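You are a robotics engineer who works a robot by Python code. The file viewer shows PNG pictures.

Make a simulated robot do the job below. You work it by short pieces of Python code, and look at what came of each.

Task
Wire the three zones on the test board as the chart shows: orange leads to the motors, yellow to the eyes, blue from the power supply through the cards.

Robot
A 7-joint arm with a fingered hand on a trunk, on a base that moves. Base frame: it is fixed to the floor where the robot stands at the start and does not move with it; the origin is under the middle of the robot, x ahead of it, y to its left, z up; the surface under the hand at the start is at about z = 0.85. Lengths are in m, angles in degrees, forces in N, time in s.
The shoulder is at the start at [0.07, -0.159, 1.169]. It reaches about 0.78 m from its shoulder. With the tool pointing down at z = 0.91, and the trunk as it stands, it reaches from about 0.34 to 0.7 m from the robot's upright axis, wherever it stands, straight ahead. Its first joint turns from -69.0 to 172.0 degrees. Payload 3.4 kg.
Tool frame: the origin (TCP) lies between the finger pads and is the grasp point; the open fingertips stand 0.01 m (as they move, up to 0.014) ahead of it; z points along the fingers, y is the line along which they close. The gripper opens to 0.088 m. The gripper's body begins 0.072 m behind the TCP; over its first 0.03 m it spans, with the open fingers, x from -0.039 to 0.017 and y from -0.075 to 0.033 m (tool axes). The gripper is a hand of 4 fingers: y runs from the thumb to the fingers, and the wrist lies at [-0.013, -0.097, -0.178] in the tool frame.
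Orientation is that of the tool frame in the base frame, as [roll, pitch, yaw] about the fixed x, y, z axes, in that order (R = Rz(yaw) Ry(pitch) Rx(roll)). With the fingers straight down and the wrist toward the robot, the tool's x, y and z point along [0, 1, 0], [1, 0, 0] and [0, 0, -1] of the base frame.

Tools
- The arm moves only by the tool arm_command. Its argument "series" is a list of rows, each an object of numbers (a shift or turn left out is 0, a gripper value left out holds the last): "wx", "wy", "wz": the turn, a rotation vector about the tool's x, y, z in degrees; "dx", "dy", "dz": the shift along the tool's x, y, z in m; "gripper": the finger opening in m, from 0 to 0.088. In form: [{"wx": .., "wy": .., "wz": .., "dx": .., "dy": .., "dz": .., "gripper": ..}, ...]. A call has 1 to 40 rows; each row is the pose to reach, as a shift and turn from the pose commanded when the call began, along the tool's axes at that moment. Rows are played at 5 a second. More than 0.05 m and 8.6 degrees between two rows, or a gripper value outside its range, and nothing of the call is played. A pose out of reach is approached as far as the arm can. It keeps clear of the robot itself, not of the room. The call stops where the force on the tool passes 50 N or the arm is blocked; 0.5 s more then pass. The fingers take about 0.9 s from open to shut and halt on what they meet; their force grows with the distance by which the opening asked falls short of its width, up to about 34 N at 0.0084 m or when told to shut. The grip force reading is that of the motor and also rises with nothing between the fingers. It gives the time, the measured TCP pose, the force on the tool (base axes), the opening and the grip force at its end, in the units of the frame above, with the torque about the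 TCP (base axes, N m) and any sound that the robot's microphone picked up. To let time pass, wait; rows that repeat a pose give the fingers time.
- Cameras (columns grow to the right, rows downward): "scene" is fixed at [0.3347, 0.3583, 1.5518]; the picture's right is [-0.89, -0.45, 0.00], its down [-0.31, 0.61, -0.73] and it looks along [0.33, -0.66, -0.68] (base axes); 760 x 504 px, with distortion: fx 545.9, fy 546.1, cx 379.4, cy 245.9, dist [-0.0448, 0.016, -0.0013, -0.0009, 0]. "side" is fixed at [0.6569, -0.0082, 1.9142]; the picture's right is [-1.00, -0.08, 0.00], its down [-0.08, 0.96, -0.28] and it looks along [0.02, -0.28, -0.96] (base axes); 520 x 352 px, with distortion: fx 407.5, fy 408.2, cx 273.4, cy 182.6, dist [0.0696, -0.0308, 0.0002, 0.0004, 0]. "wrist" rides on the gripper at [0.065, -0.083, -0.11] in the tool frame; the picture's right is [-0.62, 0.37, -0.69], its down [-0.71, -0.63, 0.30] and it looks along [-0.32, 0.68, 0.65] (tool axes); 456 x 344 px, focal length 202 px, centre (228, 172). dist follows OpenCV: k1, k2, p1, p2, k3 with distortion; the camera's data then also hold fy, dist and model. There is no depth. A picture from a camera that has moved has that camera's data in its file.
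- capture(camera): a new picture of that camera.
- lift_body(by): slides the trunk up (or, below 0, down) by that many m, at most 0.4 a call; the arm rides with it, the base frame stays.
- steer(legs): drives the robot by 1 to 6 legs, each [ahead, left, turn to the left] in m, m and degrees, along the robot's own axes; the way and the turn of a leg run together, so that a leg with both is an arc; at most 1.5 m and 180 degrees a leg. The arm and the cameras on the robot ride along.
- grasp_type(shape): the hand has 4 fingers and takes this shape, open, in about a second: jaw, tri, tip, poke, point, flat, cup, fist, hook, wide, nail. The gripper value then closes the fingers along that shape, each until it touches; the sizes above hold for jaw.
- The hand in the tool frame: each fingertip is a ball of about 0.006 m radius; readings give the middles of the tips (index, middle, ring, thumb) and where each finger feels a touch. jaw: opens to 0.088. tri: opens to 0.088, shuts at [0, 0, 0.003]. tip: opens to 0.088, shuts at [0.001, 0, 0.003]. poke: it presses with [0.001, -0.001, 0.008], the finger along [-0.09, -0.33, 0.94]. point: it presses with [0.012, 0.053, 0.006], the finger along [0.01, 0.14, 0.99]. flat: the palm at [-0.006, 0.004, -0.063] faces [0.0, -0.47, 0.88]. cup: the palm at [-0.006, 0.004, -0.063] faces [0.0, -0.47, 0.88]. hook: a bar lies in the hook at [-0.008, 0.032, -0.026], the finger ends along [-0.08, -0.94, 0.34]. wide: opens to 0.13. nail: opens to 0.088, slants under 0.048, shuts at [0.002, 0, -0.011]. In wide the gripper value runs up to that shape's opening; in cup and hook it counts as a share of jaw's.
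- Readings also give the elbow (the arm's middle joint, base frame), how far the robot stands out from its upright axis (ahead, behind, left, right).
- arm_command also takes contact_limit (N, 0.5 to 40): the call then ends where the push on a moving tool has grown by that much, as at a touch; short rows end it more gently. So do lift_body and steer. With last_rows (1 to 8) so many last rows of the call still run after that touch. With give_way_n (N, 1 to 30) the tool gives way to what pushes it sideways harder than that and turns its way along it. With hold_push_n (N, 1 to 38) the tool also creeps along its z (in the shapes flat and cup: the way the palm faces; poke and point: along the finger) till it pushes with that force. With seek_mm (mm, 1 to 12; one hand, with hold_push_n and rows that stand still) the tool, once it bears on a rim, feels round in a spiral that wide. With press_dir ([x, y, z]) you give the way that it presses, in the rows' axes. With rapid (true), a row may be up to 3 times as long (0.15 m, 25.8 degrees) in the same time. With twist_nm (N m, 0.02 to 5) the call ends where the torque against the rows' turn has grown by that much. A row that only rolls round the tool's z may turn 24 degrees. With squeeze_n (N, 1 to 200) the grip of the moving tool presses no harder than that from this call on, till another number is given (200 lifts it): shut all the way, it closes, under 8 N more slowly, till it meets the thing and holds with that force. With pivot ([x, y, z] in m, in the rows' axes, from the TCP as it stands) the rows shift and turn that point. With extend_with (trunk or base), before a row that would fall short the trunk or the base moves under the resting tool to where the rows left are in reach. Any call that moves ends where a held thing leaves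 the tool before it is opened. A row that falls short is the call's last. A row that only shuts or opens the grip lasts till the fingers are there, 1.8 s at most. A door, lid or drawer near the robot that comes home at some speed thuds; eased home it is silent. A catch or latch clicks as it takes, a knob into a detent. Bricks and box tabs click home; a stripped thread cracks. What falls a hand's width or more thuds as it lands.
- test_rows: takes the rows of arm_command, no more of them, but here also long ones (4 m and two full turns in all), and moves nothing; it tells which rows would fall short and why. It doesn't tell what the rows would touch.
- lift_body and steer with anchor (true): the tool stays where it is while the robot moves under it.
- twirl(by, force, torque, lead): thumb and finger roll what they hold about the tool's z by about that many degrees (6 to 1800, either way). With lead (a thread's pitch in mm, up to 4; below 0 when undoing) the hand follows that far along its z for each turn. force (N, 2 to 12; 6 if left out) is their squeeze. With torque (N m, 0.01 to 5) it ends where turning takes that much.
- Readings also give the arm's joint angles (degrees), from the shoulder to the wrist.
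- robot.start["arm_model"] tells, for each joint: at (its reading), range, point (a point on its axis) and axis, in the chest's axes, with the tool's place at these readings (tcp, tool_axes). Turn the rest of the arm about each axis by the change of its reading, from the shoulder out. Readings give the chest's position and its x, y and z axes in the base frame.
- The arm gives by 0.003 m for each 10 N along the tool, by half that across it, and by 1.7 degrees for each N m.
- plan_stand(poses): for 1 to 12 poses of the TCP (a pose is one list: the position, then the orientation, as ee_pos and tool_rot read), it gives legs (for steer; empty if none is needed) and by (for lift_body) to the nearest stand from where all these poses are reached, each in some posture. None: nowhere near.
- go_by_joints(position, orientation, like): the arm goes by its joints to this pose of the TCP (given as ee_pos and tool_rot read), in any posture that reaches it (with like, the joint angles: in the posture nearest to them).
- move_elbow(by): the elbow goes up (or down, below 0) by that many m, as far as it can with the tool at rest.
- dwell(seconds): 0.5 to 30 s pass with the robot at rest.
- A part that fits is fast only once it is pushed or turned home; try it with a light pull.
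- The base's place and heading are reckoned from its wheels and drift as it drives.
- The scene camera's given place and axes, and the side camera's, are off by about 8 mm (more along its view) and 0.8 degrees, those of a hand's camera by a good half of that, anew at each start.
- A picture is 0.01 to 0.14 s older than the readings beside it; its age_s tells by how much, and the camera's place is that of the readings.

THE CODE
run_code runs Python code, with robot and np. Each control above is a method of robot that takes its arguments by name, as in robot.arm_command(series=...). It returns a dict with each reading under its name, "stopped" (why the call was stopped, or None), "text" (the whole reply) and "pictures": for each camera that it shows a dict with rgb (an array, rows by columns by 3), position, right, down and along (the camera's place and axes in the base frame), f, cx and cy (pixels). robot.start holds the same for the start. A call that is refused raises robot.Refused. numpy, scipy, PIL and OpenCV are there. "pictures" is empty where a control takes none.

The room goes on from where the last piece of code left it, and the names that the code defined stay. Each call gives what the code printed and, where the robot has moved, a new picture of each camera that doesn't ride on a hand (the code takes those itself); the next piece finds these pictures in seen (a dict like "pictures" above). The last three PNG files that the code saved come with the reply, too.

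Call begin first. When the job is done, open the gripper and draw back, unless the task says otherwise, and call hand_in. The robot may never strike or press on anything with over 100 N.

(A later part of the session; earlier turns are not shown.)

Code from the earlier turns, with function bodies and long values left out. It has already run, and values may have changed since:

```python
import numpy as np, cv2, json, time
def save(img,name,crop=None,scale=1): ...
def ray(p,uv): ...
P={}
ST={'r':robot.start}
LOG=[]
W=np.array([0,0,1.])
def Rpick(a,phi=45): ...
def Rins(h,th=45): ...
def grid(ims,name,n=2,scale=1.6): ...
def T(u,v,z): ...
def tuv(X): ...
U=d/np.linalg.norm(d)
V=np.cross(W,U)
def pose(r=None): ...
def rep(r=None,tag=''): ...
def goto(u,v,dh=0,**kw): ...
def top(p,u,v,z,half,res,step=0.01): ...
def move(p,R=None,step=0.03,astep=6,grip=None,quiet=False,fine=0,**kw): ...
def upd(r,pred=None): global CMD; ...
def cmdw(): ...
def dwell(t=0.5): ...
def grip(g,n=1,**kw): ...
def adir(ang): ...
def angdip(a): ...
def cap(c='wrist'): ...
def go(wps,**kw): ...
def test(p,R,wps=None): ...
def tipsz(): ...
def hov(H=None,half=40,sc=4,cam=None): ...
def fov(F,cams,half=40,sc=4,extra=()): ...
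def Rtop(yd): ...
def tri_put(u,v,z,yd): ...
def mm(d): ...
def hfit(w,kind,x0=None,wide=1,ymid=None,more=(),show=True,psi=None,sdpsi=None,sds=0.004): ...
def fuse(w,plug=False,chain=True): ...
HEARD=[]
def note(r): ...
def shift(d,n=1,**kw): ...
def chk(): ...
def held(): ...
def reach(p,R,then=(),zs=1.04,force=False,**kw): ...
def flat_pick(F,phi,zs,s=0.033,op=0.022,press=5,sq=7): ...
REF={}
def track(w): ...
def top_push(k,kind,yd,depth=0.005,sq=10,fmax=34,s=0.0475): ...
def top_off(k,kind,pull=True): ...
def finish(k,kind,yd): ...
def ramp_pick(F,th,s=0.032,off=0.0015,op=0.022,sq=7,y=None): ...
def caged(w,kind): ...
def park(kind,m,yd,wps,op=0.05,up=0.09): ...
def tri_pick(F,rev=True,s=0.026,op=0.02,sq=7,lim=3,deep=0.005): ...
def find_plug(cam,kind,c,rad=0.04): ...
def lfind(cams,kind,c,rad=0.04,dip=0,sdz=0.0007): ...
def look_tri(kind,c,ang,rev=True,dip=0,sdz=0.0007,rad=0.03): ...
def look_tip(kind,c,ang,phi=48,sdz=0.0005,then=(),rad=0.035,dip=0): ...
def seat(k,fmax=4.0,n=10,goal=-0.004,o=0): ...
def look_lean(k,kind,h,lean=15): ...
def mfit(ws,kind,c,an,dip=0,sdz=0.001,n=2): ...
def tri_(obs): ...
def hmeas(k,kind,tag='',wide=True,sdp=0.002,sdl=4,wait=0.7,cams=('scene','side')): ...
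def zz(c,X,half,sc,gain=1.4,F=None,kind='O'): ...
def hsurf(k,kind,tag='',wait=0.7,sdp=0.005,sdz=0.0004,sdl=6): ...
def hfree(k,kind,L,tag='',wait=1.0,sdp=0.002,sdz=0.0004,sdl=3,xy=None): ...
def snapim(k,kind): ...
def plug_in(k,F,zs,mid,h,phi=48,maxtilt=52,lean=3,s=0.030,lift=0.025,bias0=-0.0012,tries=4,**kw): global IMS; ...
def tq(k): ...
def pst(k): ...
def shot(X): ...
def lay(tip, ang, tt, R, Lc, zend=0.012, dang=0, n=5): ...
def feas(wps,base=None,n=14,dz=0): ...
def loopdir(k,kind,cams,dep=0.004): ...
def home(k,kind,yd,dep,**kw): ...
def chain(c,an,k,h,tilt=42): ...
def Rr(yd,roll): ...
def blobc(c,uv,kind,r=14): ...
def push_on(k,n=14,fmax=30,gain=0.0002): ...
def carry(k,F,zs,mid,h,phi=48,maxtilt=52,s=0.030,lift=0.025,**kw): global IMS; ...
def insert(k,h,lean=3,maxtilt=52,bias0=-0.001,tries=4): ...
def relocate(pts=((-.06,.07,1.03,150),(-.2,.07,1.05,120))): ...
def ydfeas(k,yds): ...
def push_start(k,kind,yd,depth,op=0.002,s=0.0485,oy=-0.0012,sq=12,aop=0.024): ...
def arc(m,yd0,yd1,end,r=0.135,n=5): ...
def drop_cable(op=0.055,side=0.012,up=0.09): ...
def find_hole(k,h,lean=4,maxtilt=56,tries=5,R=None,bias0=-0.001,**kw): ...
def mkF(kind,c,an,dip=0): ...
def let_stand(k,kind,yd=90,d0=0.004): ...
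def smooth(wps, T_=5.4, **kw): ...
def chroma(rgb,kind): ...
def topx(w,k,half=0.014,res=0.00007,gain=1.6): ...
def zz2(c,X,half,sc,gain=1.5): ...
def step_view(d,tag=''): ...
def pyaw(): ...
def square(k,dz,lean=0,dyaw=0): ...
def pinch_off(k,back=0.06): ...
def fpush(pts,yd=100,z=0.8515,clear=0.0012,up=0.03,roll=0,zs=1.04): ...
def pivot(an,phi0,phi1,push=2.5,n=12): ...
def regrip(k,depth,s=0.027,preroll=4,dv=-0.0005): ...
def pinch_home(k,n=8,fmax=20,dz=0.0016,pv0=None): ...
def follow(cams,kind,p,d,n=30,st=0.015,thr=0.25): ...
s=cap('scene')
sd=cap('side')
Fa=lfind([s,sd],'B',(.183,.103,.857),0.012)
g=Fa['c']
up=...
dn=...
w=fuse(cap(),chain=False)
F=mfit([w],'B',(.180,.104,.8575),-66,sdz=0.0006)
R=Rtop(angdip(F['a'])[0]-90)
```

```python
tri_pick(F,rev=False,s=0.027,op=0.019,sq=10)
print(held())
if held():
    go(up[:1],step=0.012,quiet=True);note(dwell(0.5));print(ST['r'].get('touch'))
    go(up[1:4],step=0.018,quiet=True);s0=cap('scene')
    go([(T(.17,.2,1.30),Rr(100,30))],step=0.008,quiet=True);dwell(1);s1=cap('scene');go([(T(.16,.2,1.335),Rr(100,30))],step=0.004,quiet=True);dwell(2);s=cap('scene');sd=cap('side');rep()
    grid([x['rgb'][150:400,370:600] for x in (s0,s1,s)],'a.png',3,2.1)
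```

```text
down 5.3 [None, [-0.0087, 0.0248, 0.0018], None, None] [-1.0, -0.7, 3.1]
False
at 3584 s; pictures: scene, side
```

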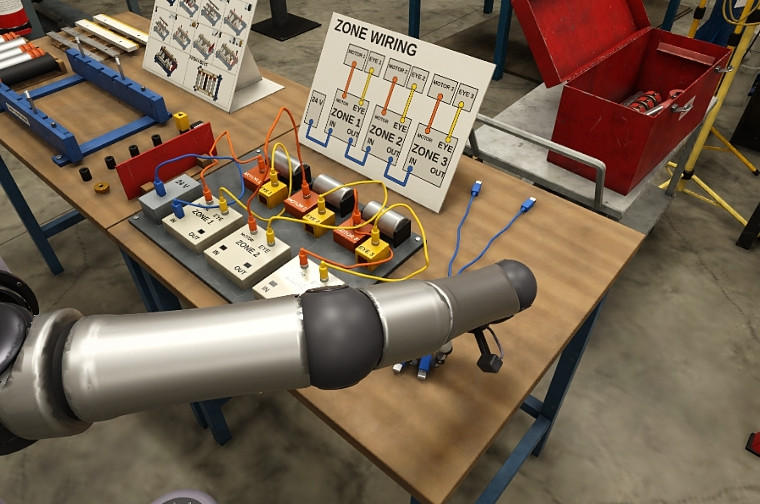

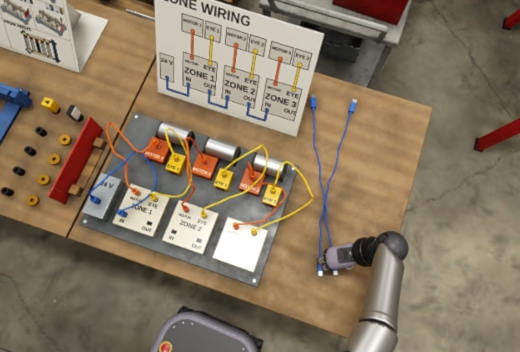

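```python
p,R=cmdw();shift(0.002*W,1);shift(-0.0042*R[:,1],2);r=shift(-0.010*W,5,contact_limit=3)
for i in range(2):
    tz=tipsz();hi=(tz[0][2]+tz[1][2])/2-0.8575
    if hi<0.0008 or ST['r']['contact_force'][2]>3: break
    r=shift(-0.002*W)
print(hi,r.get('touch'),r['contact_force']);w=cap()
if hi<0.0025:
    r=grip(0.0,2,squeeze_n=10);rep(r);go(up[:1],step=0.01,quiet=True);note(dwell(0.5));print(held(),ST['r'].get('touch'))
w2=cap();grid([zz(x,x['tool'][0],60,5) for x in (w,w2)],'a.png',2,1)
```

```text
0.00029999999999996696 [None, None, None, [0.0035, -0.0191, 0.01]] [0.0, -0.1, -0.1]
 t 3588.8 uvz [0.1836 0.1064 0.8596] Fuvw [ 1.1 -0.5  0.1] w 0.0117 gf 10.0 q [  93   40   45   47  -24  -83 -128]   {'mean force': [0.21, 0.14, 0.62], 'touch': [[0.0083, 0.0062, 0.0039], [-0.0069, 0.0067, 0.0035], None, [-0.0004, -0.0092, 0.0031]]}
True [[0.0061, 0.0073, 0.0029], [-0.0068, 0.0074, 0.0037], None, [0.0006, -0.0084, 0.0024]]
at 3591 s; pictures: scene, side, a.png
```

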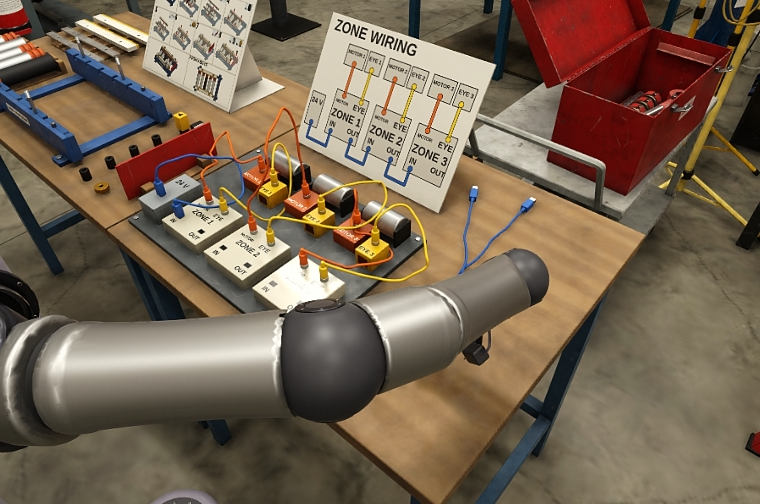

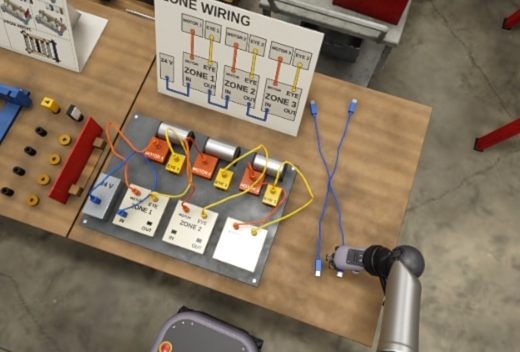

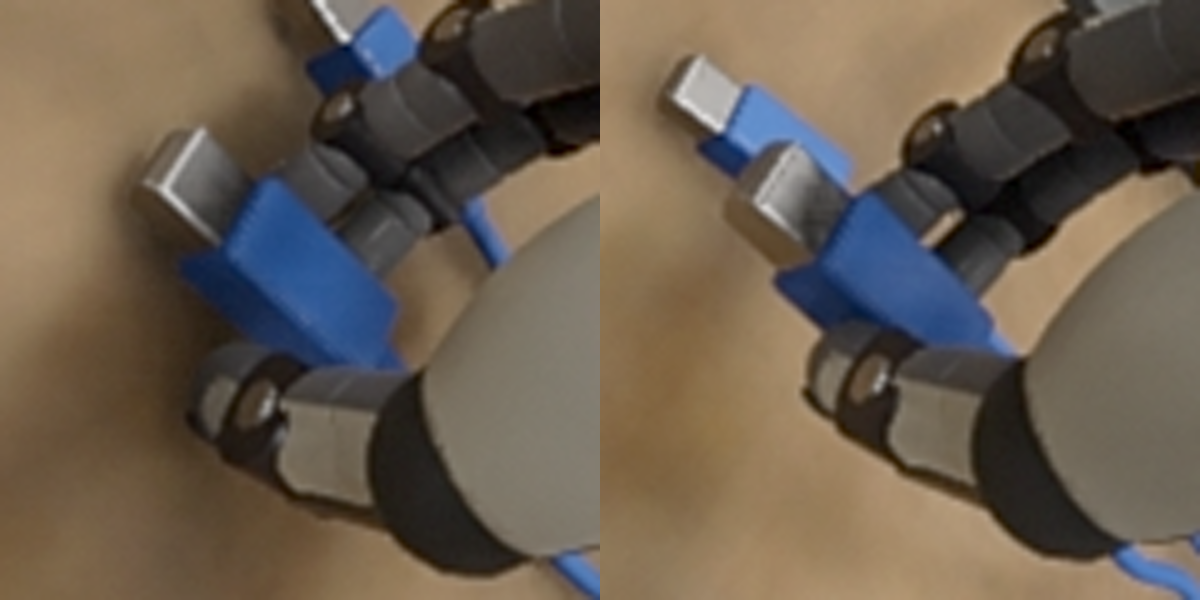

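```python
go(up[1:4],step=0.018,quiet=True);s0=cap('scene')
go([(T(.17,.2,1.30),Rr(100,30))],step=0.008,quiet=True);dwell(1);s1=cap('scene');go([(T(.16,.2,1.335),Rr(100,30))],step=0.004,quiet=True);dwell(2);s=cap('scene');sd=cap('side');rep()
grid([x['rgb'][150:400,370:600] for x in (s0,s1,s)],'a.png',3,2.1)
```

```text
t 3604.5 uvz [0.1597 0.1995 1.3352] Fuvw [ 0.3 -0.   0.2] w 0.0109 gf 10.1 q [166  39  22  80 -36 -31  -7]   {'mean force': [-0.02, 0.1, -0.45], 'touch': [[0.0064, 0.0063, 0.0035], [-0.0071, 0.007, 0.0026], None, [-0.0013, -0.0096, 0.0016]]}
at 3605 s; pictures: scene, side, a.png
```

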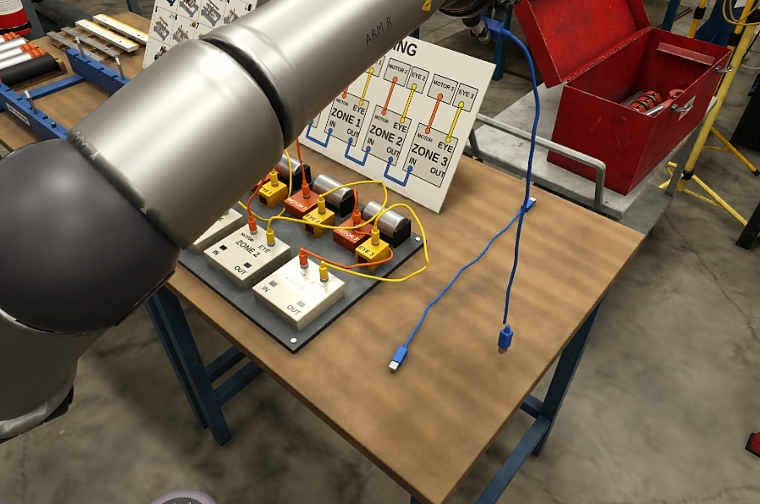

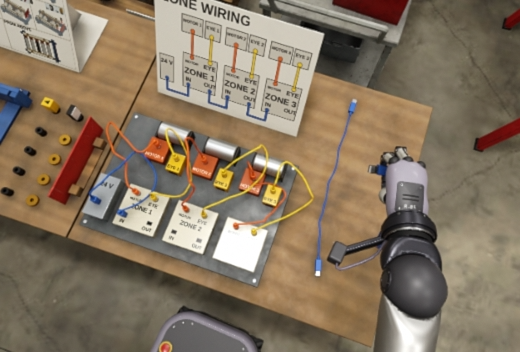

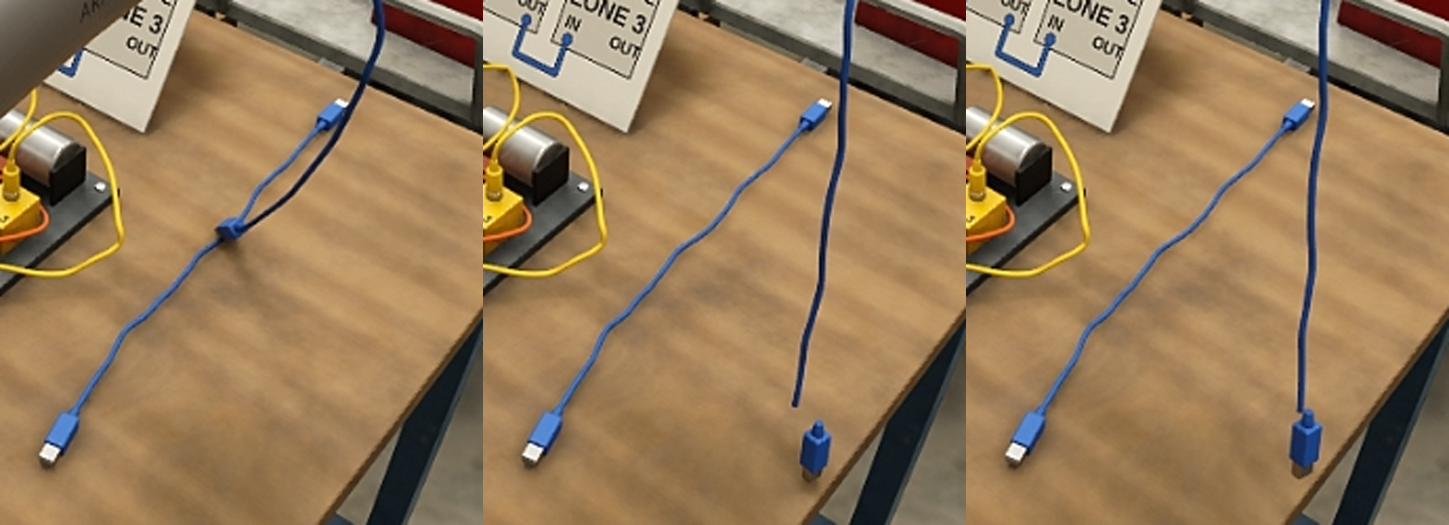

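```python
R=Rr(100,30);ims=[]
go([(T(.16,.2,1.293),R)],step=0.006,quiet=True);dwell(3);ims.append(cap('scene')['rgb'][270:400,440:560]);dwell(1);ims.append(cap('scene')['rgb'][270:400,440:560])
go([(T(.16,.2,1.32),R)],step=0.003,quiet=True)
smooth([(T(.13,.1,1.32),R)],4.1)
for i in range(2): dwell(0.7);s=cap('scene');sd=cap('side');ims.append(s['rgb'][300:430,390:510])
grid(ims,'a.png',4,3);save(sd['rgb'],'b.png',(290,200,410,320),4)
```

```text
at 3624 s; pictures: scene, side, a.png, b.png
```

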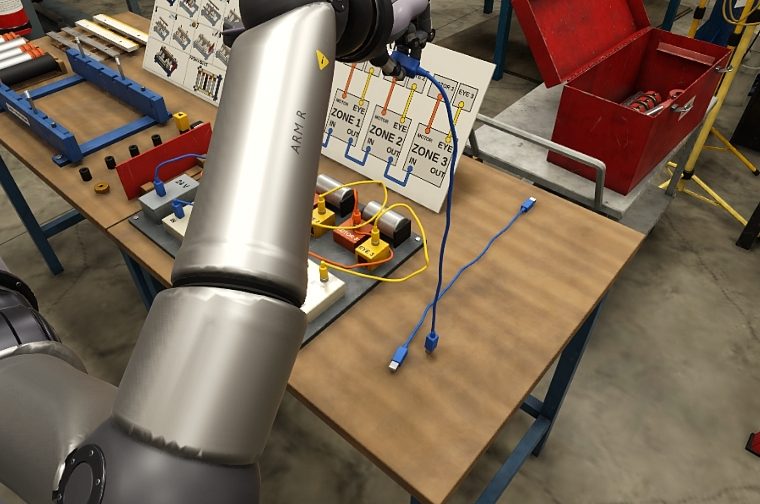

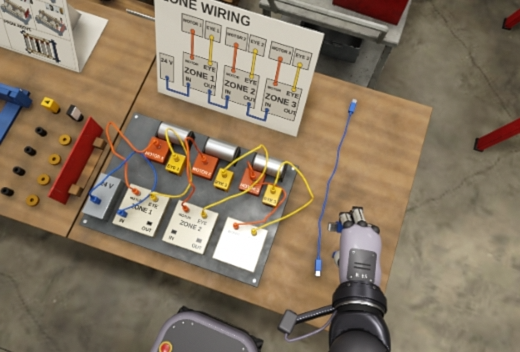

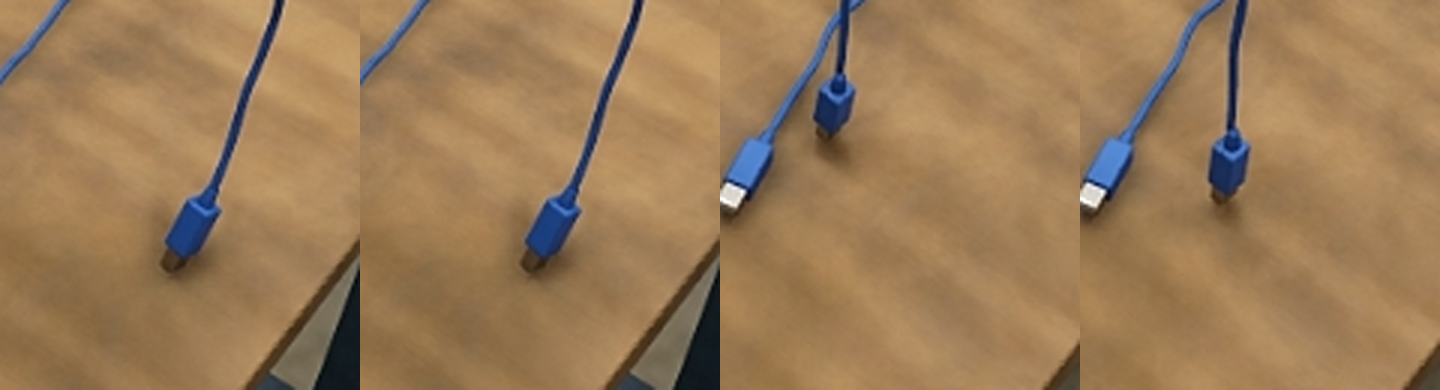

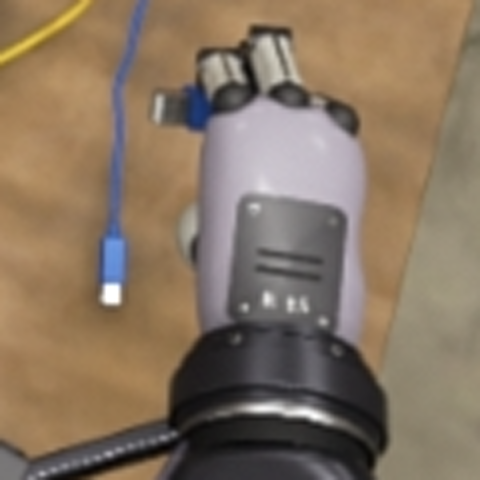

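```python
def onplane(c,uv,z): d=ray(c,uv);return c['position']+d*(z-c['position'][2])/d[2]
X=onplane(s,(431,356),.86);p,R=pose();off=X-p;print(tuv(X),mm(off));R=Rr(100,30)
p0=T(.075,.03,.8515)-off;print(tuv(p0))
dn=[(p0+0.02*U+0.025*V-0.022*W,R),(p0+0.015*U+0.04*V-0.05*W,R),(T(-.09,.04,1.235),Rr(100,26)),(T(-.21,.04,1.12),Rr(96,12)),(T(-.28,.04,1.0),Rr(92,3)),(T(-.312,.04,.93),Rtop(90))]
print(test(None,None,[(p0+0.03*W,R),(p0,R)]+dn))
go([(T(.13,.1,1.345),R)],step=0.006,quiet=True);smooth([(p0+0.03*W,R)],5.4);dwell(1.5);go([(p0+0.008*W,R)],step=0.005,quiet=True);dwell(1);go([(p0-0.004*W,R)],step=0.002,quiet=True);dwell(1.5)
s=cap('scene');sd=cap('side');w=cap();save(s['rgb'],'a.png',(270,250,450,410),4);save(w['rgb'],'b.png',None,1.5)
```

```text
[0.1798 0.1199 0.86  ] [  50.9   19.6 -458.9]
[0.0241 0.0104 1.3104]
every row is in reach
at 3642 s; pictures: scene, side, a.png, b.png
```

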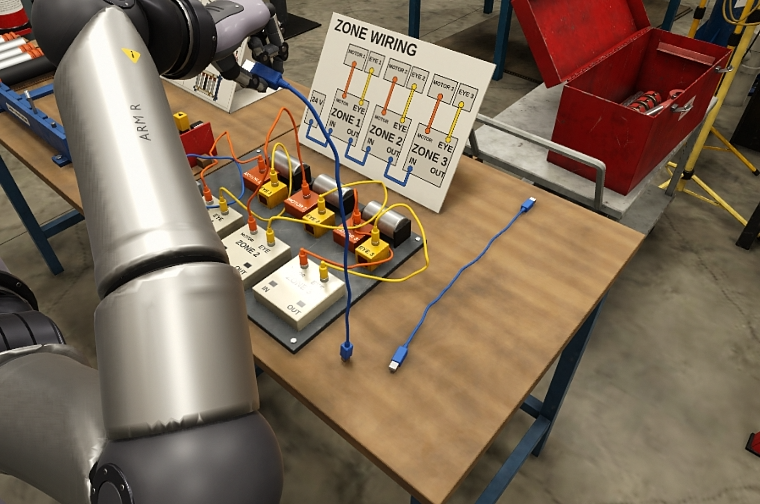

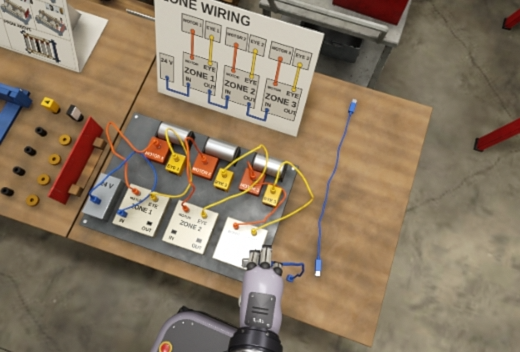

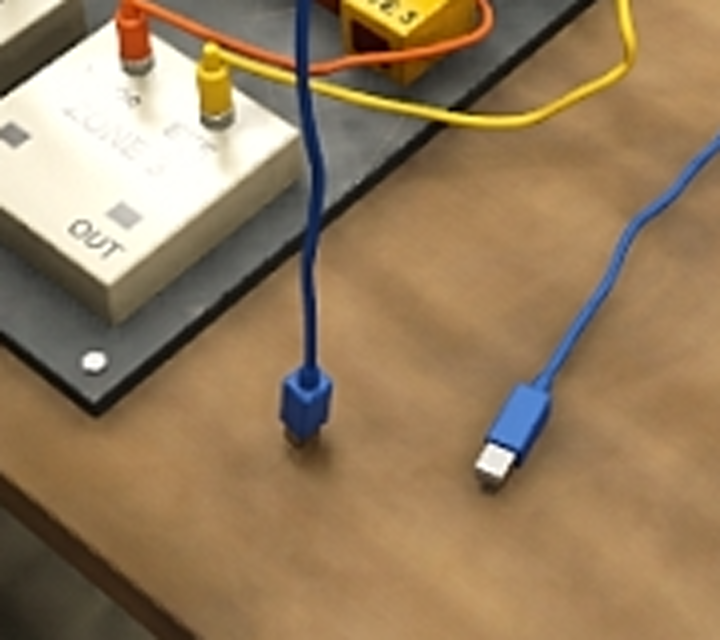

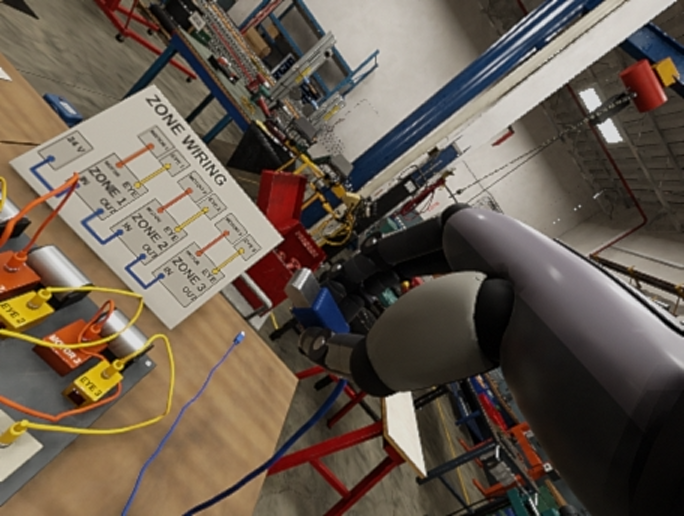

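```python
ims=[]
dn=[(p0+0.01*U+0.04*V-0.014*W,R),(p0+0.015*U+0.075*V-0.035*W,R),(p0+0.0*U+0.075*V-0.058*W,R),(T(-.09,.05,1.225),Rr(100,26)),(T(-.21,.04,1.11),Rr(96,12)),(T(-.28,.04,1.0),Rr(92,3)),(T(-.312,.04,.935),Rtop(90))]
for a,b in dn: print('%.3f'%np.linalg.norm(a-T(.09,.08,.857)),end=' ')
print(test(None,None,dn))
go(dn[:3],step=0.007,quiet=True);dwell(0.5);ims.append(cap('scene')['rgb'][170:410,170:450])
go(dn[3:5],step=0.012,quiet=True);dwell(0.5);ims.append(cap('scene')['rgb'][170:410,170:450]);grid(ims,'a.png',2,2.5)
```

```text
0.444 0.422 0.401 0.411 0.394 0.399 0.411 every row is in reach
at 3653 s; pictures: scene, side, a.png
```

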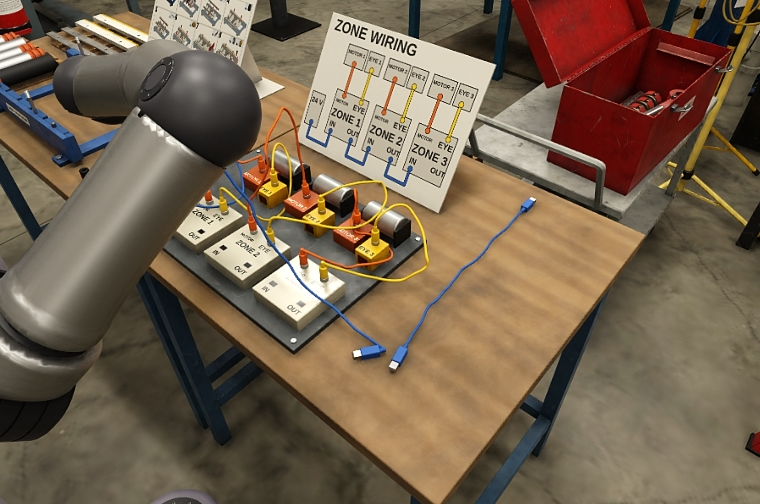

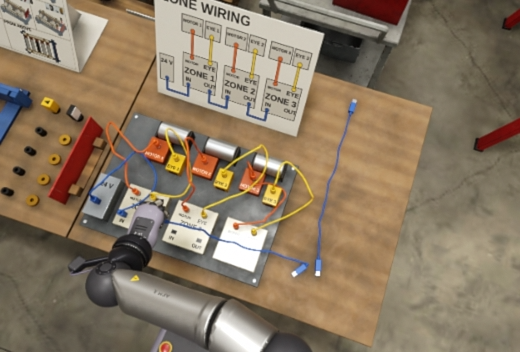

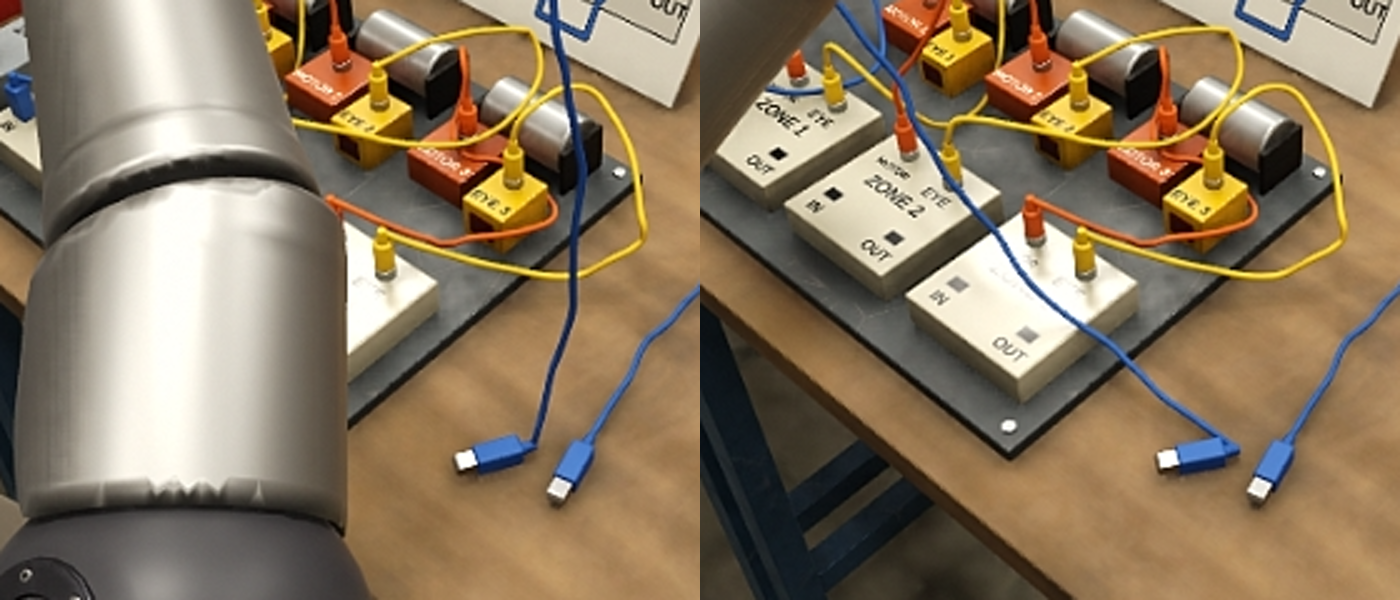

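```python
go(dn[5:],step=0.012,quiet=True);tri_put(-.310,.040,.8912,90);rep()
k='Z1O';h=90;go([(T(-.31,.03,.99),Rtop(95))],quiet=True);dwell(0.5);w0=fuse(cap(),chain=False);print(w0['ks'])
F0=mfit([w0],'B',(-.312,.04,.8975),180,sdz=0.0007);save(fov(F0,[w0]),'a.png',None,1.3);save(w0['rgb'],'b.png',None,1.5)
c=tuv(F0['c']);an=angdip(F0['a'])[0];Rp=Rpick(adir(an),48);g=T(*c)
mid=[(T(-.305,.04,.952),Rpick(adir(-160),25)),(T(-.3,.042,.958),Rpick(adir(-125),0)),(T(-.297,.044,.958),Rins(adir(80),25))]
ch=[(g+0.035*W+0.03*U,Rp),(g,Rp),(g+0.025*W,Rp)]+mid+[(P[k]+0.06*W,Rins(adir(h),42)),(P[k]+0.015*W,Rins(adir(h),45))]
print(test(None,None,ch)[:200]);print(feas(ch)[:2])
```

```text
t 3662.2 uvz [-0.3097  0.0395  0.9427] Fuvw [-0.7  0.7 -0.3] w 0.022 gf 0.1 q [ 110  -13   66   93 -109  -70  110]   {}
[]
B centre [-0.313   0.0396  0.8986] ang/dip [179.5   2.3] y [0.01 1.   0.01] sc 254 sg [0.2 0.4 0.7 1.  1.9 1.9]
would fall short: row 8, 9 (row 8: joint 5 at its end (1 is at the shoulder); short by 0.038 m and 0.0 degrees; another posture of the arm reaches the last pose; with extend_with the robot looks for a
(np.float64(22.085266200192336), array([ 63.9583,  25.7409,  89.6995, 116.8088,  16.1951,  52.6282, -57.5844]))
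at 3664 s; pictures: scene, side, a.png, b.png
```

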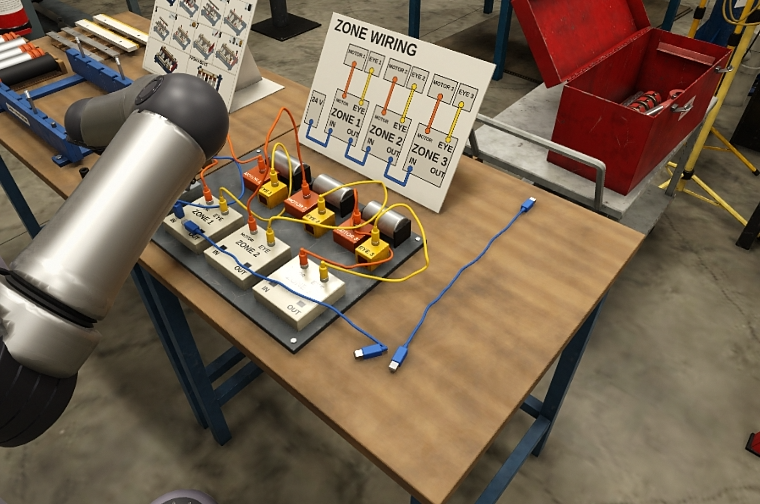

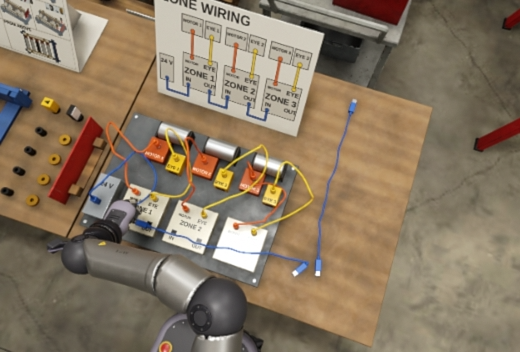

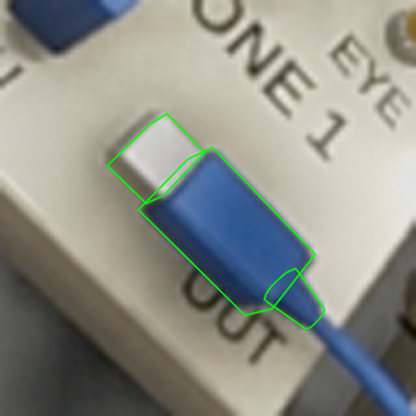

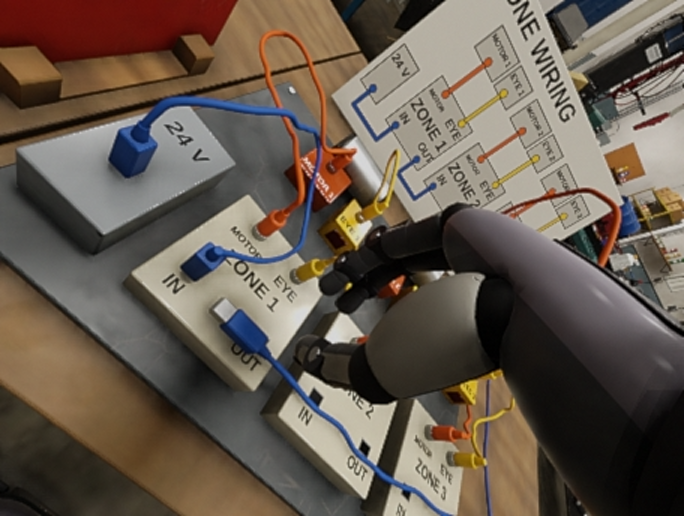

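```python
upd(robot.grasp_type(shape='tip'));grip(0.022,1)
go([(T(-.28,-.03,1.11),Rtop(100))],quiet=True)
reach(T(-.26,-.02,1.10),Rp,ch,zs=1.12,force=True);print(test(None,None,ch))
go([ch[0]],quiet=True,grip=0.022);dwell(0.5);w=fuse(cap(),chain=False);print(w['ks']);F=mfit([w],'B',c,an,sdz=0.0006);ims=[cv2.resize(fov(F,[w]),(400,400))]
IMS=[];REF.clear();F1,im=flat_pick(F,48,.8912,s=0.0275,op=0.022,press=4,sq=10);print(held());ims.append(cv2.resize(hov(half=50,sc=4),(400,400)))
if F1 is not None and held():
    grip(0.0,2,squeeze_n=19);p,R=cmdw();go([(p+0.012*W,R)],quiet=True,step=0.006);note(dwell(0.5));hfit(cap(),'B');chk()
    for wp in [(g+0.025*W,Rp)]+mid+[(P[k]+0.06*W,Rins(adir(h),42))]:
        go([wp],quiet=True,step=0.015,astep=5);note(dwell(0.5));w=cap();hfit(w,'B');chk()
    ims.append(cv2.resize(hov(half=50,sc=4),(400,400)));save(w['rgb'],'b.png',None,1.5)
grid(ims,'a.png',3,1.1)
```

```text
posture [ 96.  30.  98. 136.  50.  67. -50.] margin 8
every row is in reach
[]
B centre [-0.3114  0.0399  0.8986] ang/dip [-179.5   -0.1] y [-0.01  1.   -0.02] sc 122 sg [0.5 0.4 0.6 1.6 2.4 2.1]
B centre [-0.3108  0.0396  0.8985] ang/dip [-178.1   -0.1] y [-0.03  1.   -0.04] sc 83 sg [0.4 0.5 0.5 1.3 1.6 2.3]
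tips above surface [6.9 7.3] touch [True, False, False, True] [0.4, 1.2, 1.8] lateral 0.1
hand [29.   1.6 27.6 -3.2 -0.1  2.7] sc 90
  w 0.0058 gf 9.2
True
hand [29.2 -1.3 15.  -2.1 -0.4 -5.4] sc 63
hand [30.5 -1.7 11.4 -1.6 -0.  -6.4] sc 65
hand [ 30.3  -2.5  -7.9  -1.9  -0.1 -18.4] sc 32
Traceback (most recent call last):
  File "code401", line 9, in <module>
    go([wp],quiet=True,step=0.015,astep=5);note(dwell(0.5));w=cap();hfit(w,'B');chk()
    ~~^^^^^^^^^^^^^^^^^^^^^^^^^^^^^^^^^^^^
  File "code52", line 20, in go
    if r['stopped'] and 'contact_limit' not in kw: raise Short(r['stopped'])
                                                   ^^^^^^^^^^^^^^^^^^^^^^^^^
Short: stopped in row 4: the held thing left the tool; the commanded pose is now the measured one
at 3691 s; pictures: scene, side
```

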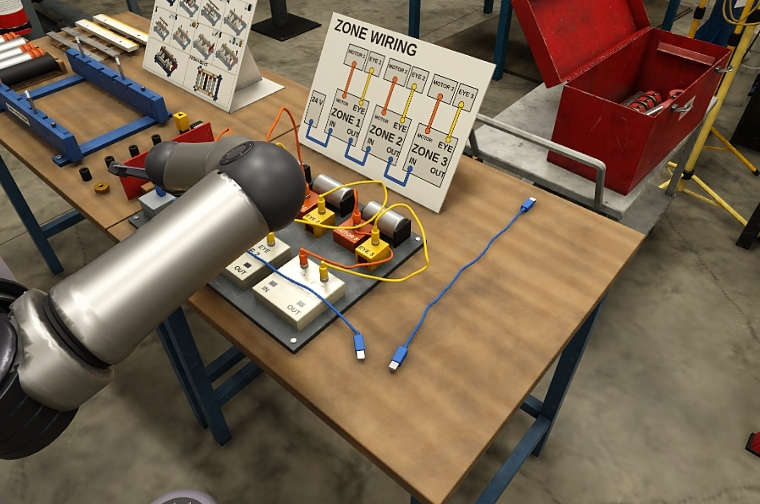

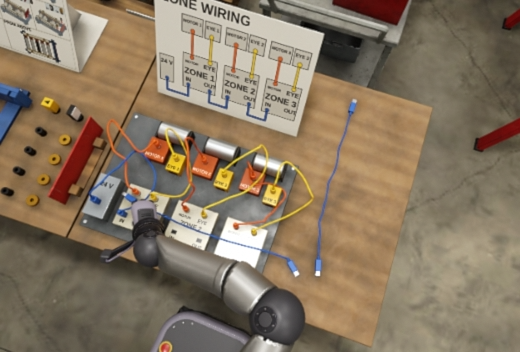

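```python
note(dwell(1));rep();w=fuse(cap(),chain=False);sd=cap('side');save(w['rgb'],'a.png',None,2);save(sd['rgb'],'b.png',(80,160,260,280),5);print(HEARD[-2:])
```

```text
t 3691.6 uvz [-0.3048  0.0385  0.9508] Fuvw [0.1 0.9 0.1] w 0.0 gf 18.6 q [107   9  67 105  60  38 -86]   {'mean force': [-0.15, 0.12, -0.18]}
[(3329.4, 'snap'), (3501.3, 'snap')]
at 3692 s; pictures: scene, side, a.png, b.png
```

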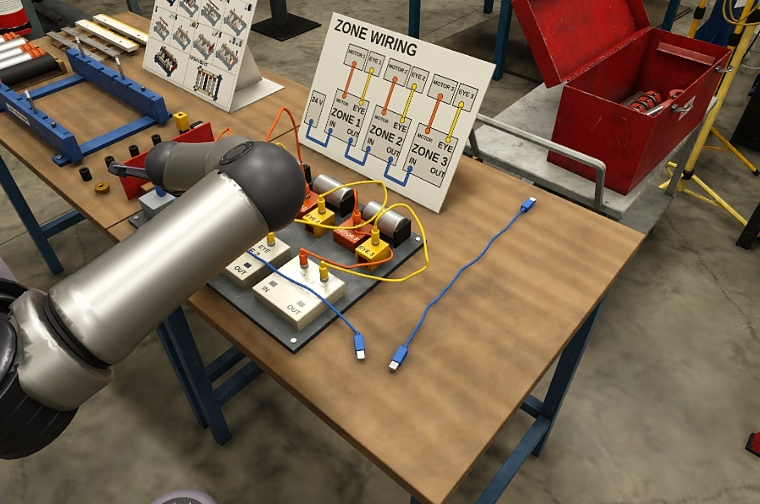

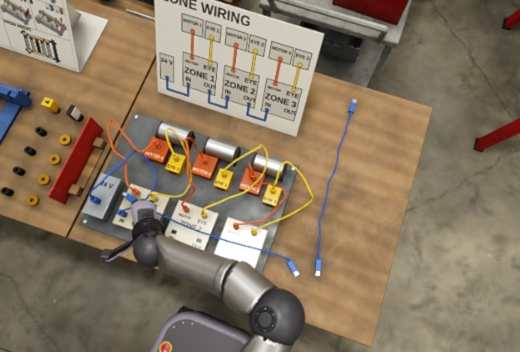

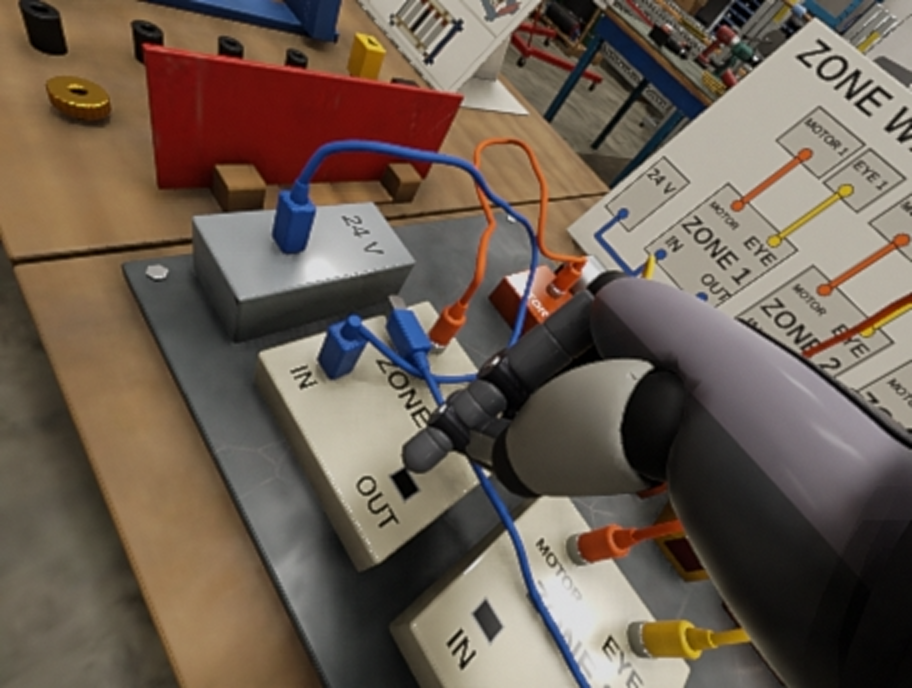

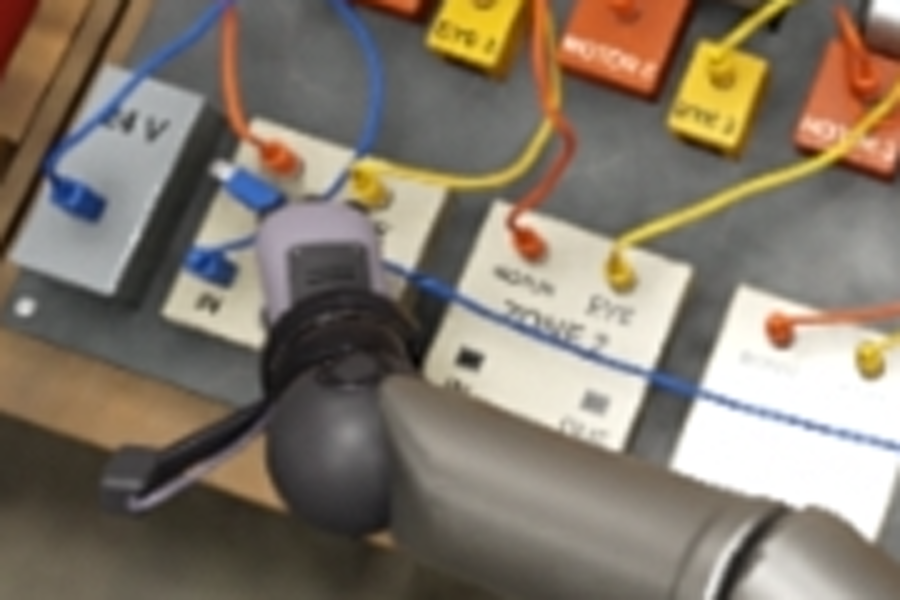

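```python
import inspect
r=grip(0.022,2);p,R=cmdw();r=move(p+0.035*W,R,step=0.01,contact_limit=2.5);note(dwell(0.5))
w=fuse(cap(),chain=False);s=cap('scene');sd_=cap('side')
save(w['rgb'],'a.png',scale=2.2);save(s['rgb'],'b.png',crop=(200,90,620,330),scale=2.8)
save(top(sd_,-.15,.15,.90,(0.35,0.25),0.0006,0.05),'c.png')
```

```text
e 1.5mm 0.1deg t 3694.9 uvz [-0.3046  0.0399  0.9853] Fuvw [-0.5  0.2 -0.6] w 0.0215 gf 0.1 q [112  10  68 106  68  38 -90]   {}
at 3695 s; pictures: scene, side, a.png, b.png, c.png
```

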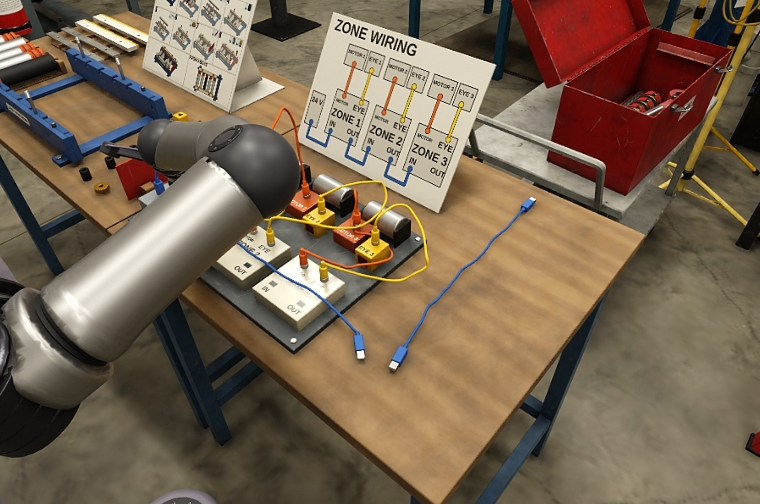

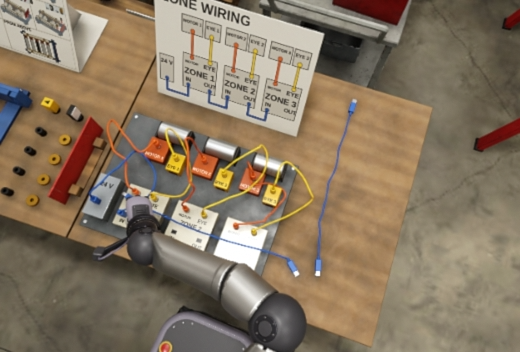

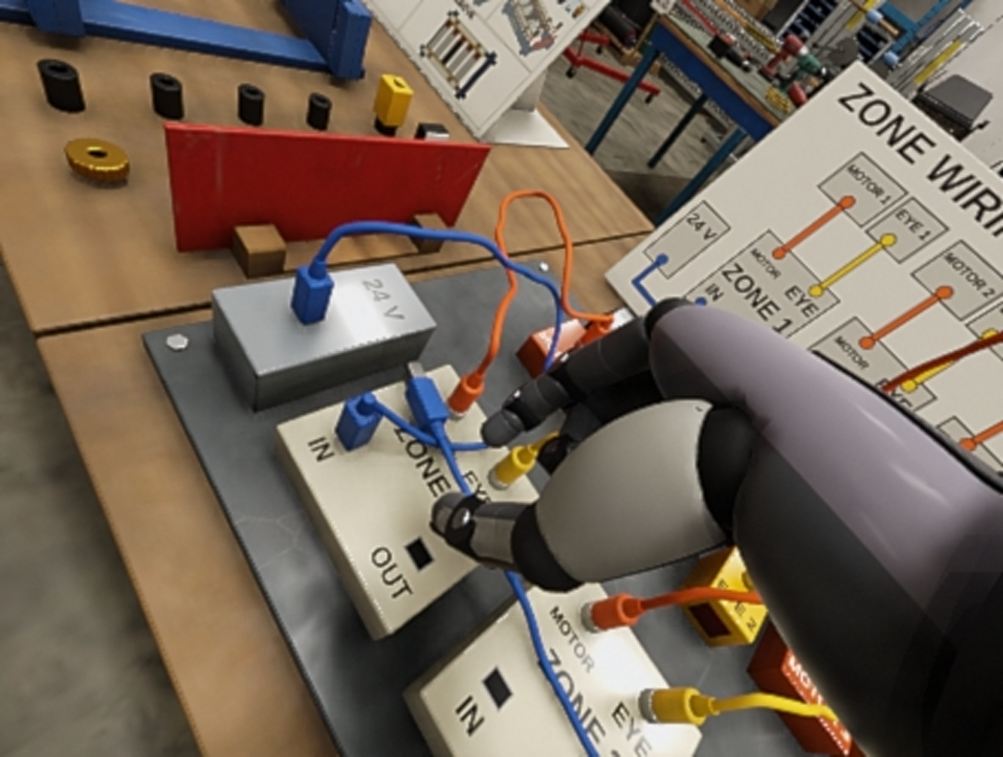

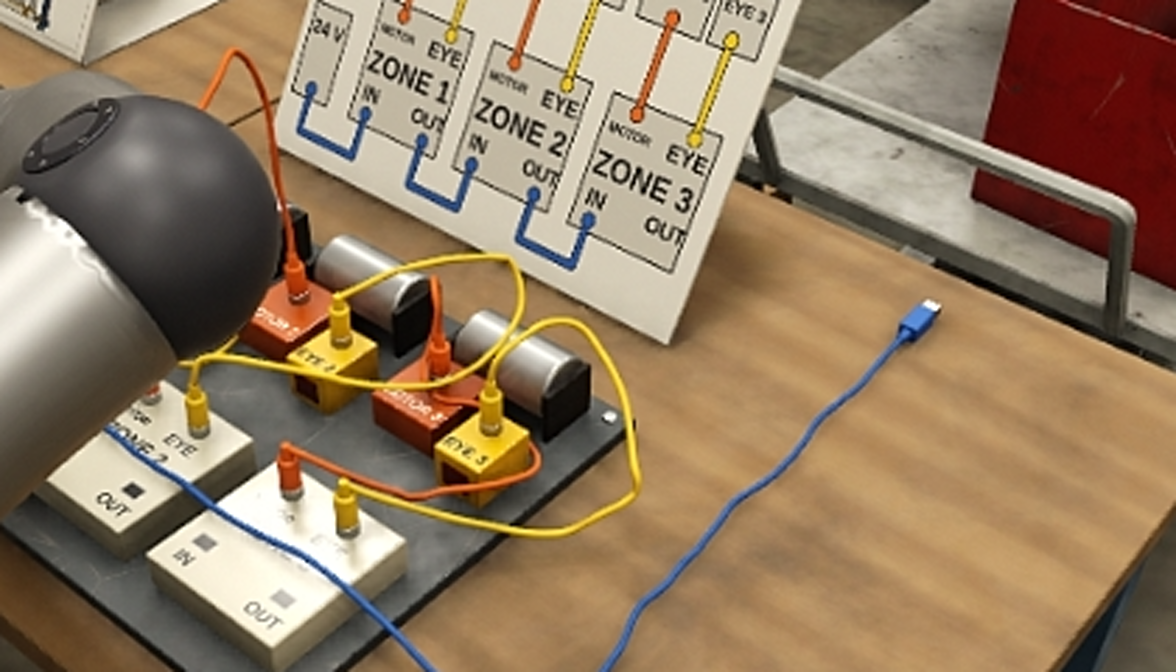

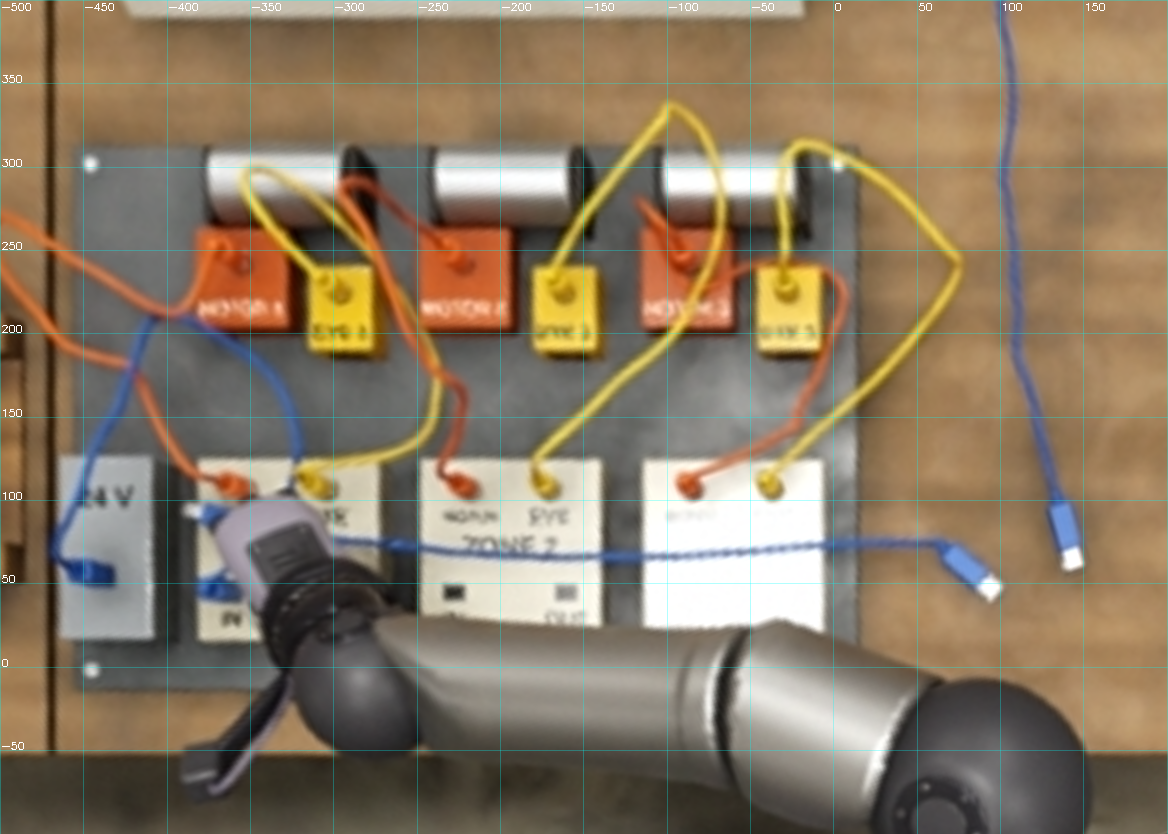

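```python
L=[c for c in LOG[-40:] if c['cam']=='wrist']
ims=[]
for c in L[-13:-1]:
    p,R=c['tool'];print(c['id'],np.round(tuv(p),4),'phi %.0f'%np.degrees(np.arccos(-R[2,2])),np.round(np.array(c['tips'])[[0,3]]*1e3,1).tolist())
    ims.append(zz2(c,p,55,3,1.5))
grid(ims,'a.png',4,1)
```

```text
1489 [0.1444 0.1463 0.8603] phi 0 [[7.5, 14.9, 3.1], [-1.1, -15.9, 1.7]]
1490 [0.1498 0.1398 0.9194] phi 0 [[7.1, 10.3, 2.3], [0.0, -12.8, 1.7]]
1503 [-0.0066  0.0373  1.307 ] phi 30 [[6.5, 10.3, 3.5], [0.0, -12.8, 2.0]]
1506 [-0.3426  0.0367  0.9897] phi 0 [[7.1, 17.4, 3.1], [0.0, -17.3, 1.8]]
1507 [-0.3155  0.0477  0.9332] phi 48 [[1.5, 17.2, 3.0], [0.3, -16.9, 1.9]]
1508 [-0.3388  0.0448  0.9163] phi 48 [[1.5, 17.2, 3.0], [0.3, -16.9, 1.9]]
1509 [-0.3386  0.0449  0.8999] phi 48 [[0.4, 17.8, 3.1], [0.9, -19.4, 3.0]]
1510 [-0.3384  0.0451  0.8997] phi 48 [[1.6, 4.3, 3.5], [-0.3, -19.8, 3.3]]
1511 [-0.3396  0.0441  0.9103] phi 48 [[2.3, 2.5, 2.9], [-7.0, -16.9, 2.6]]
1512 [-0.3483  0.0438  0.9222] phi 48 [[1.9, 0.9, 2.9], [-8.0, -16.9, 2.1]]
1513 [-0.338   0.046   0.9511] phi 25 [[2.6, -3.0, 0.6], [-14.6, -13.8, 0.0]]
1514 [-0.3373  0.0458  0.9522] phi 20 [[5.5, -17.5, -6.3], [-2.5, 8.6, -5.2]]
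at 3695 s; pictures: a.png
```

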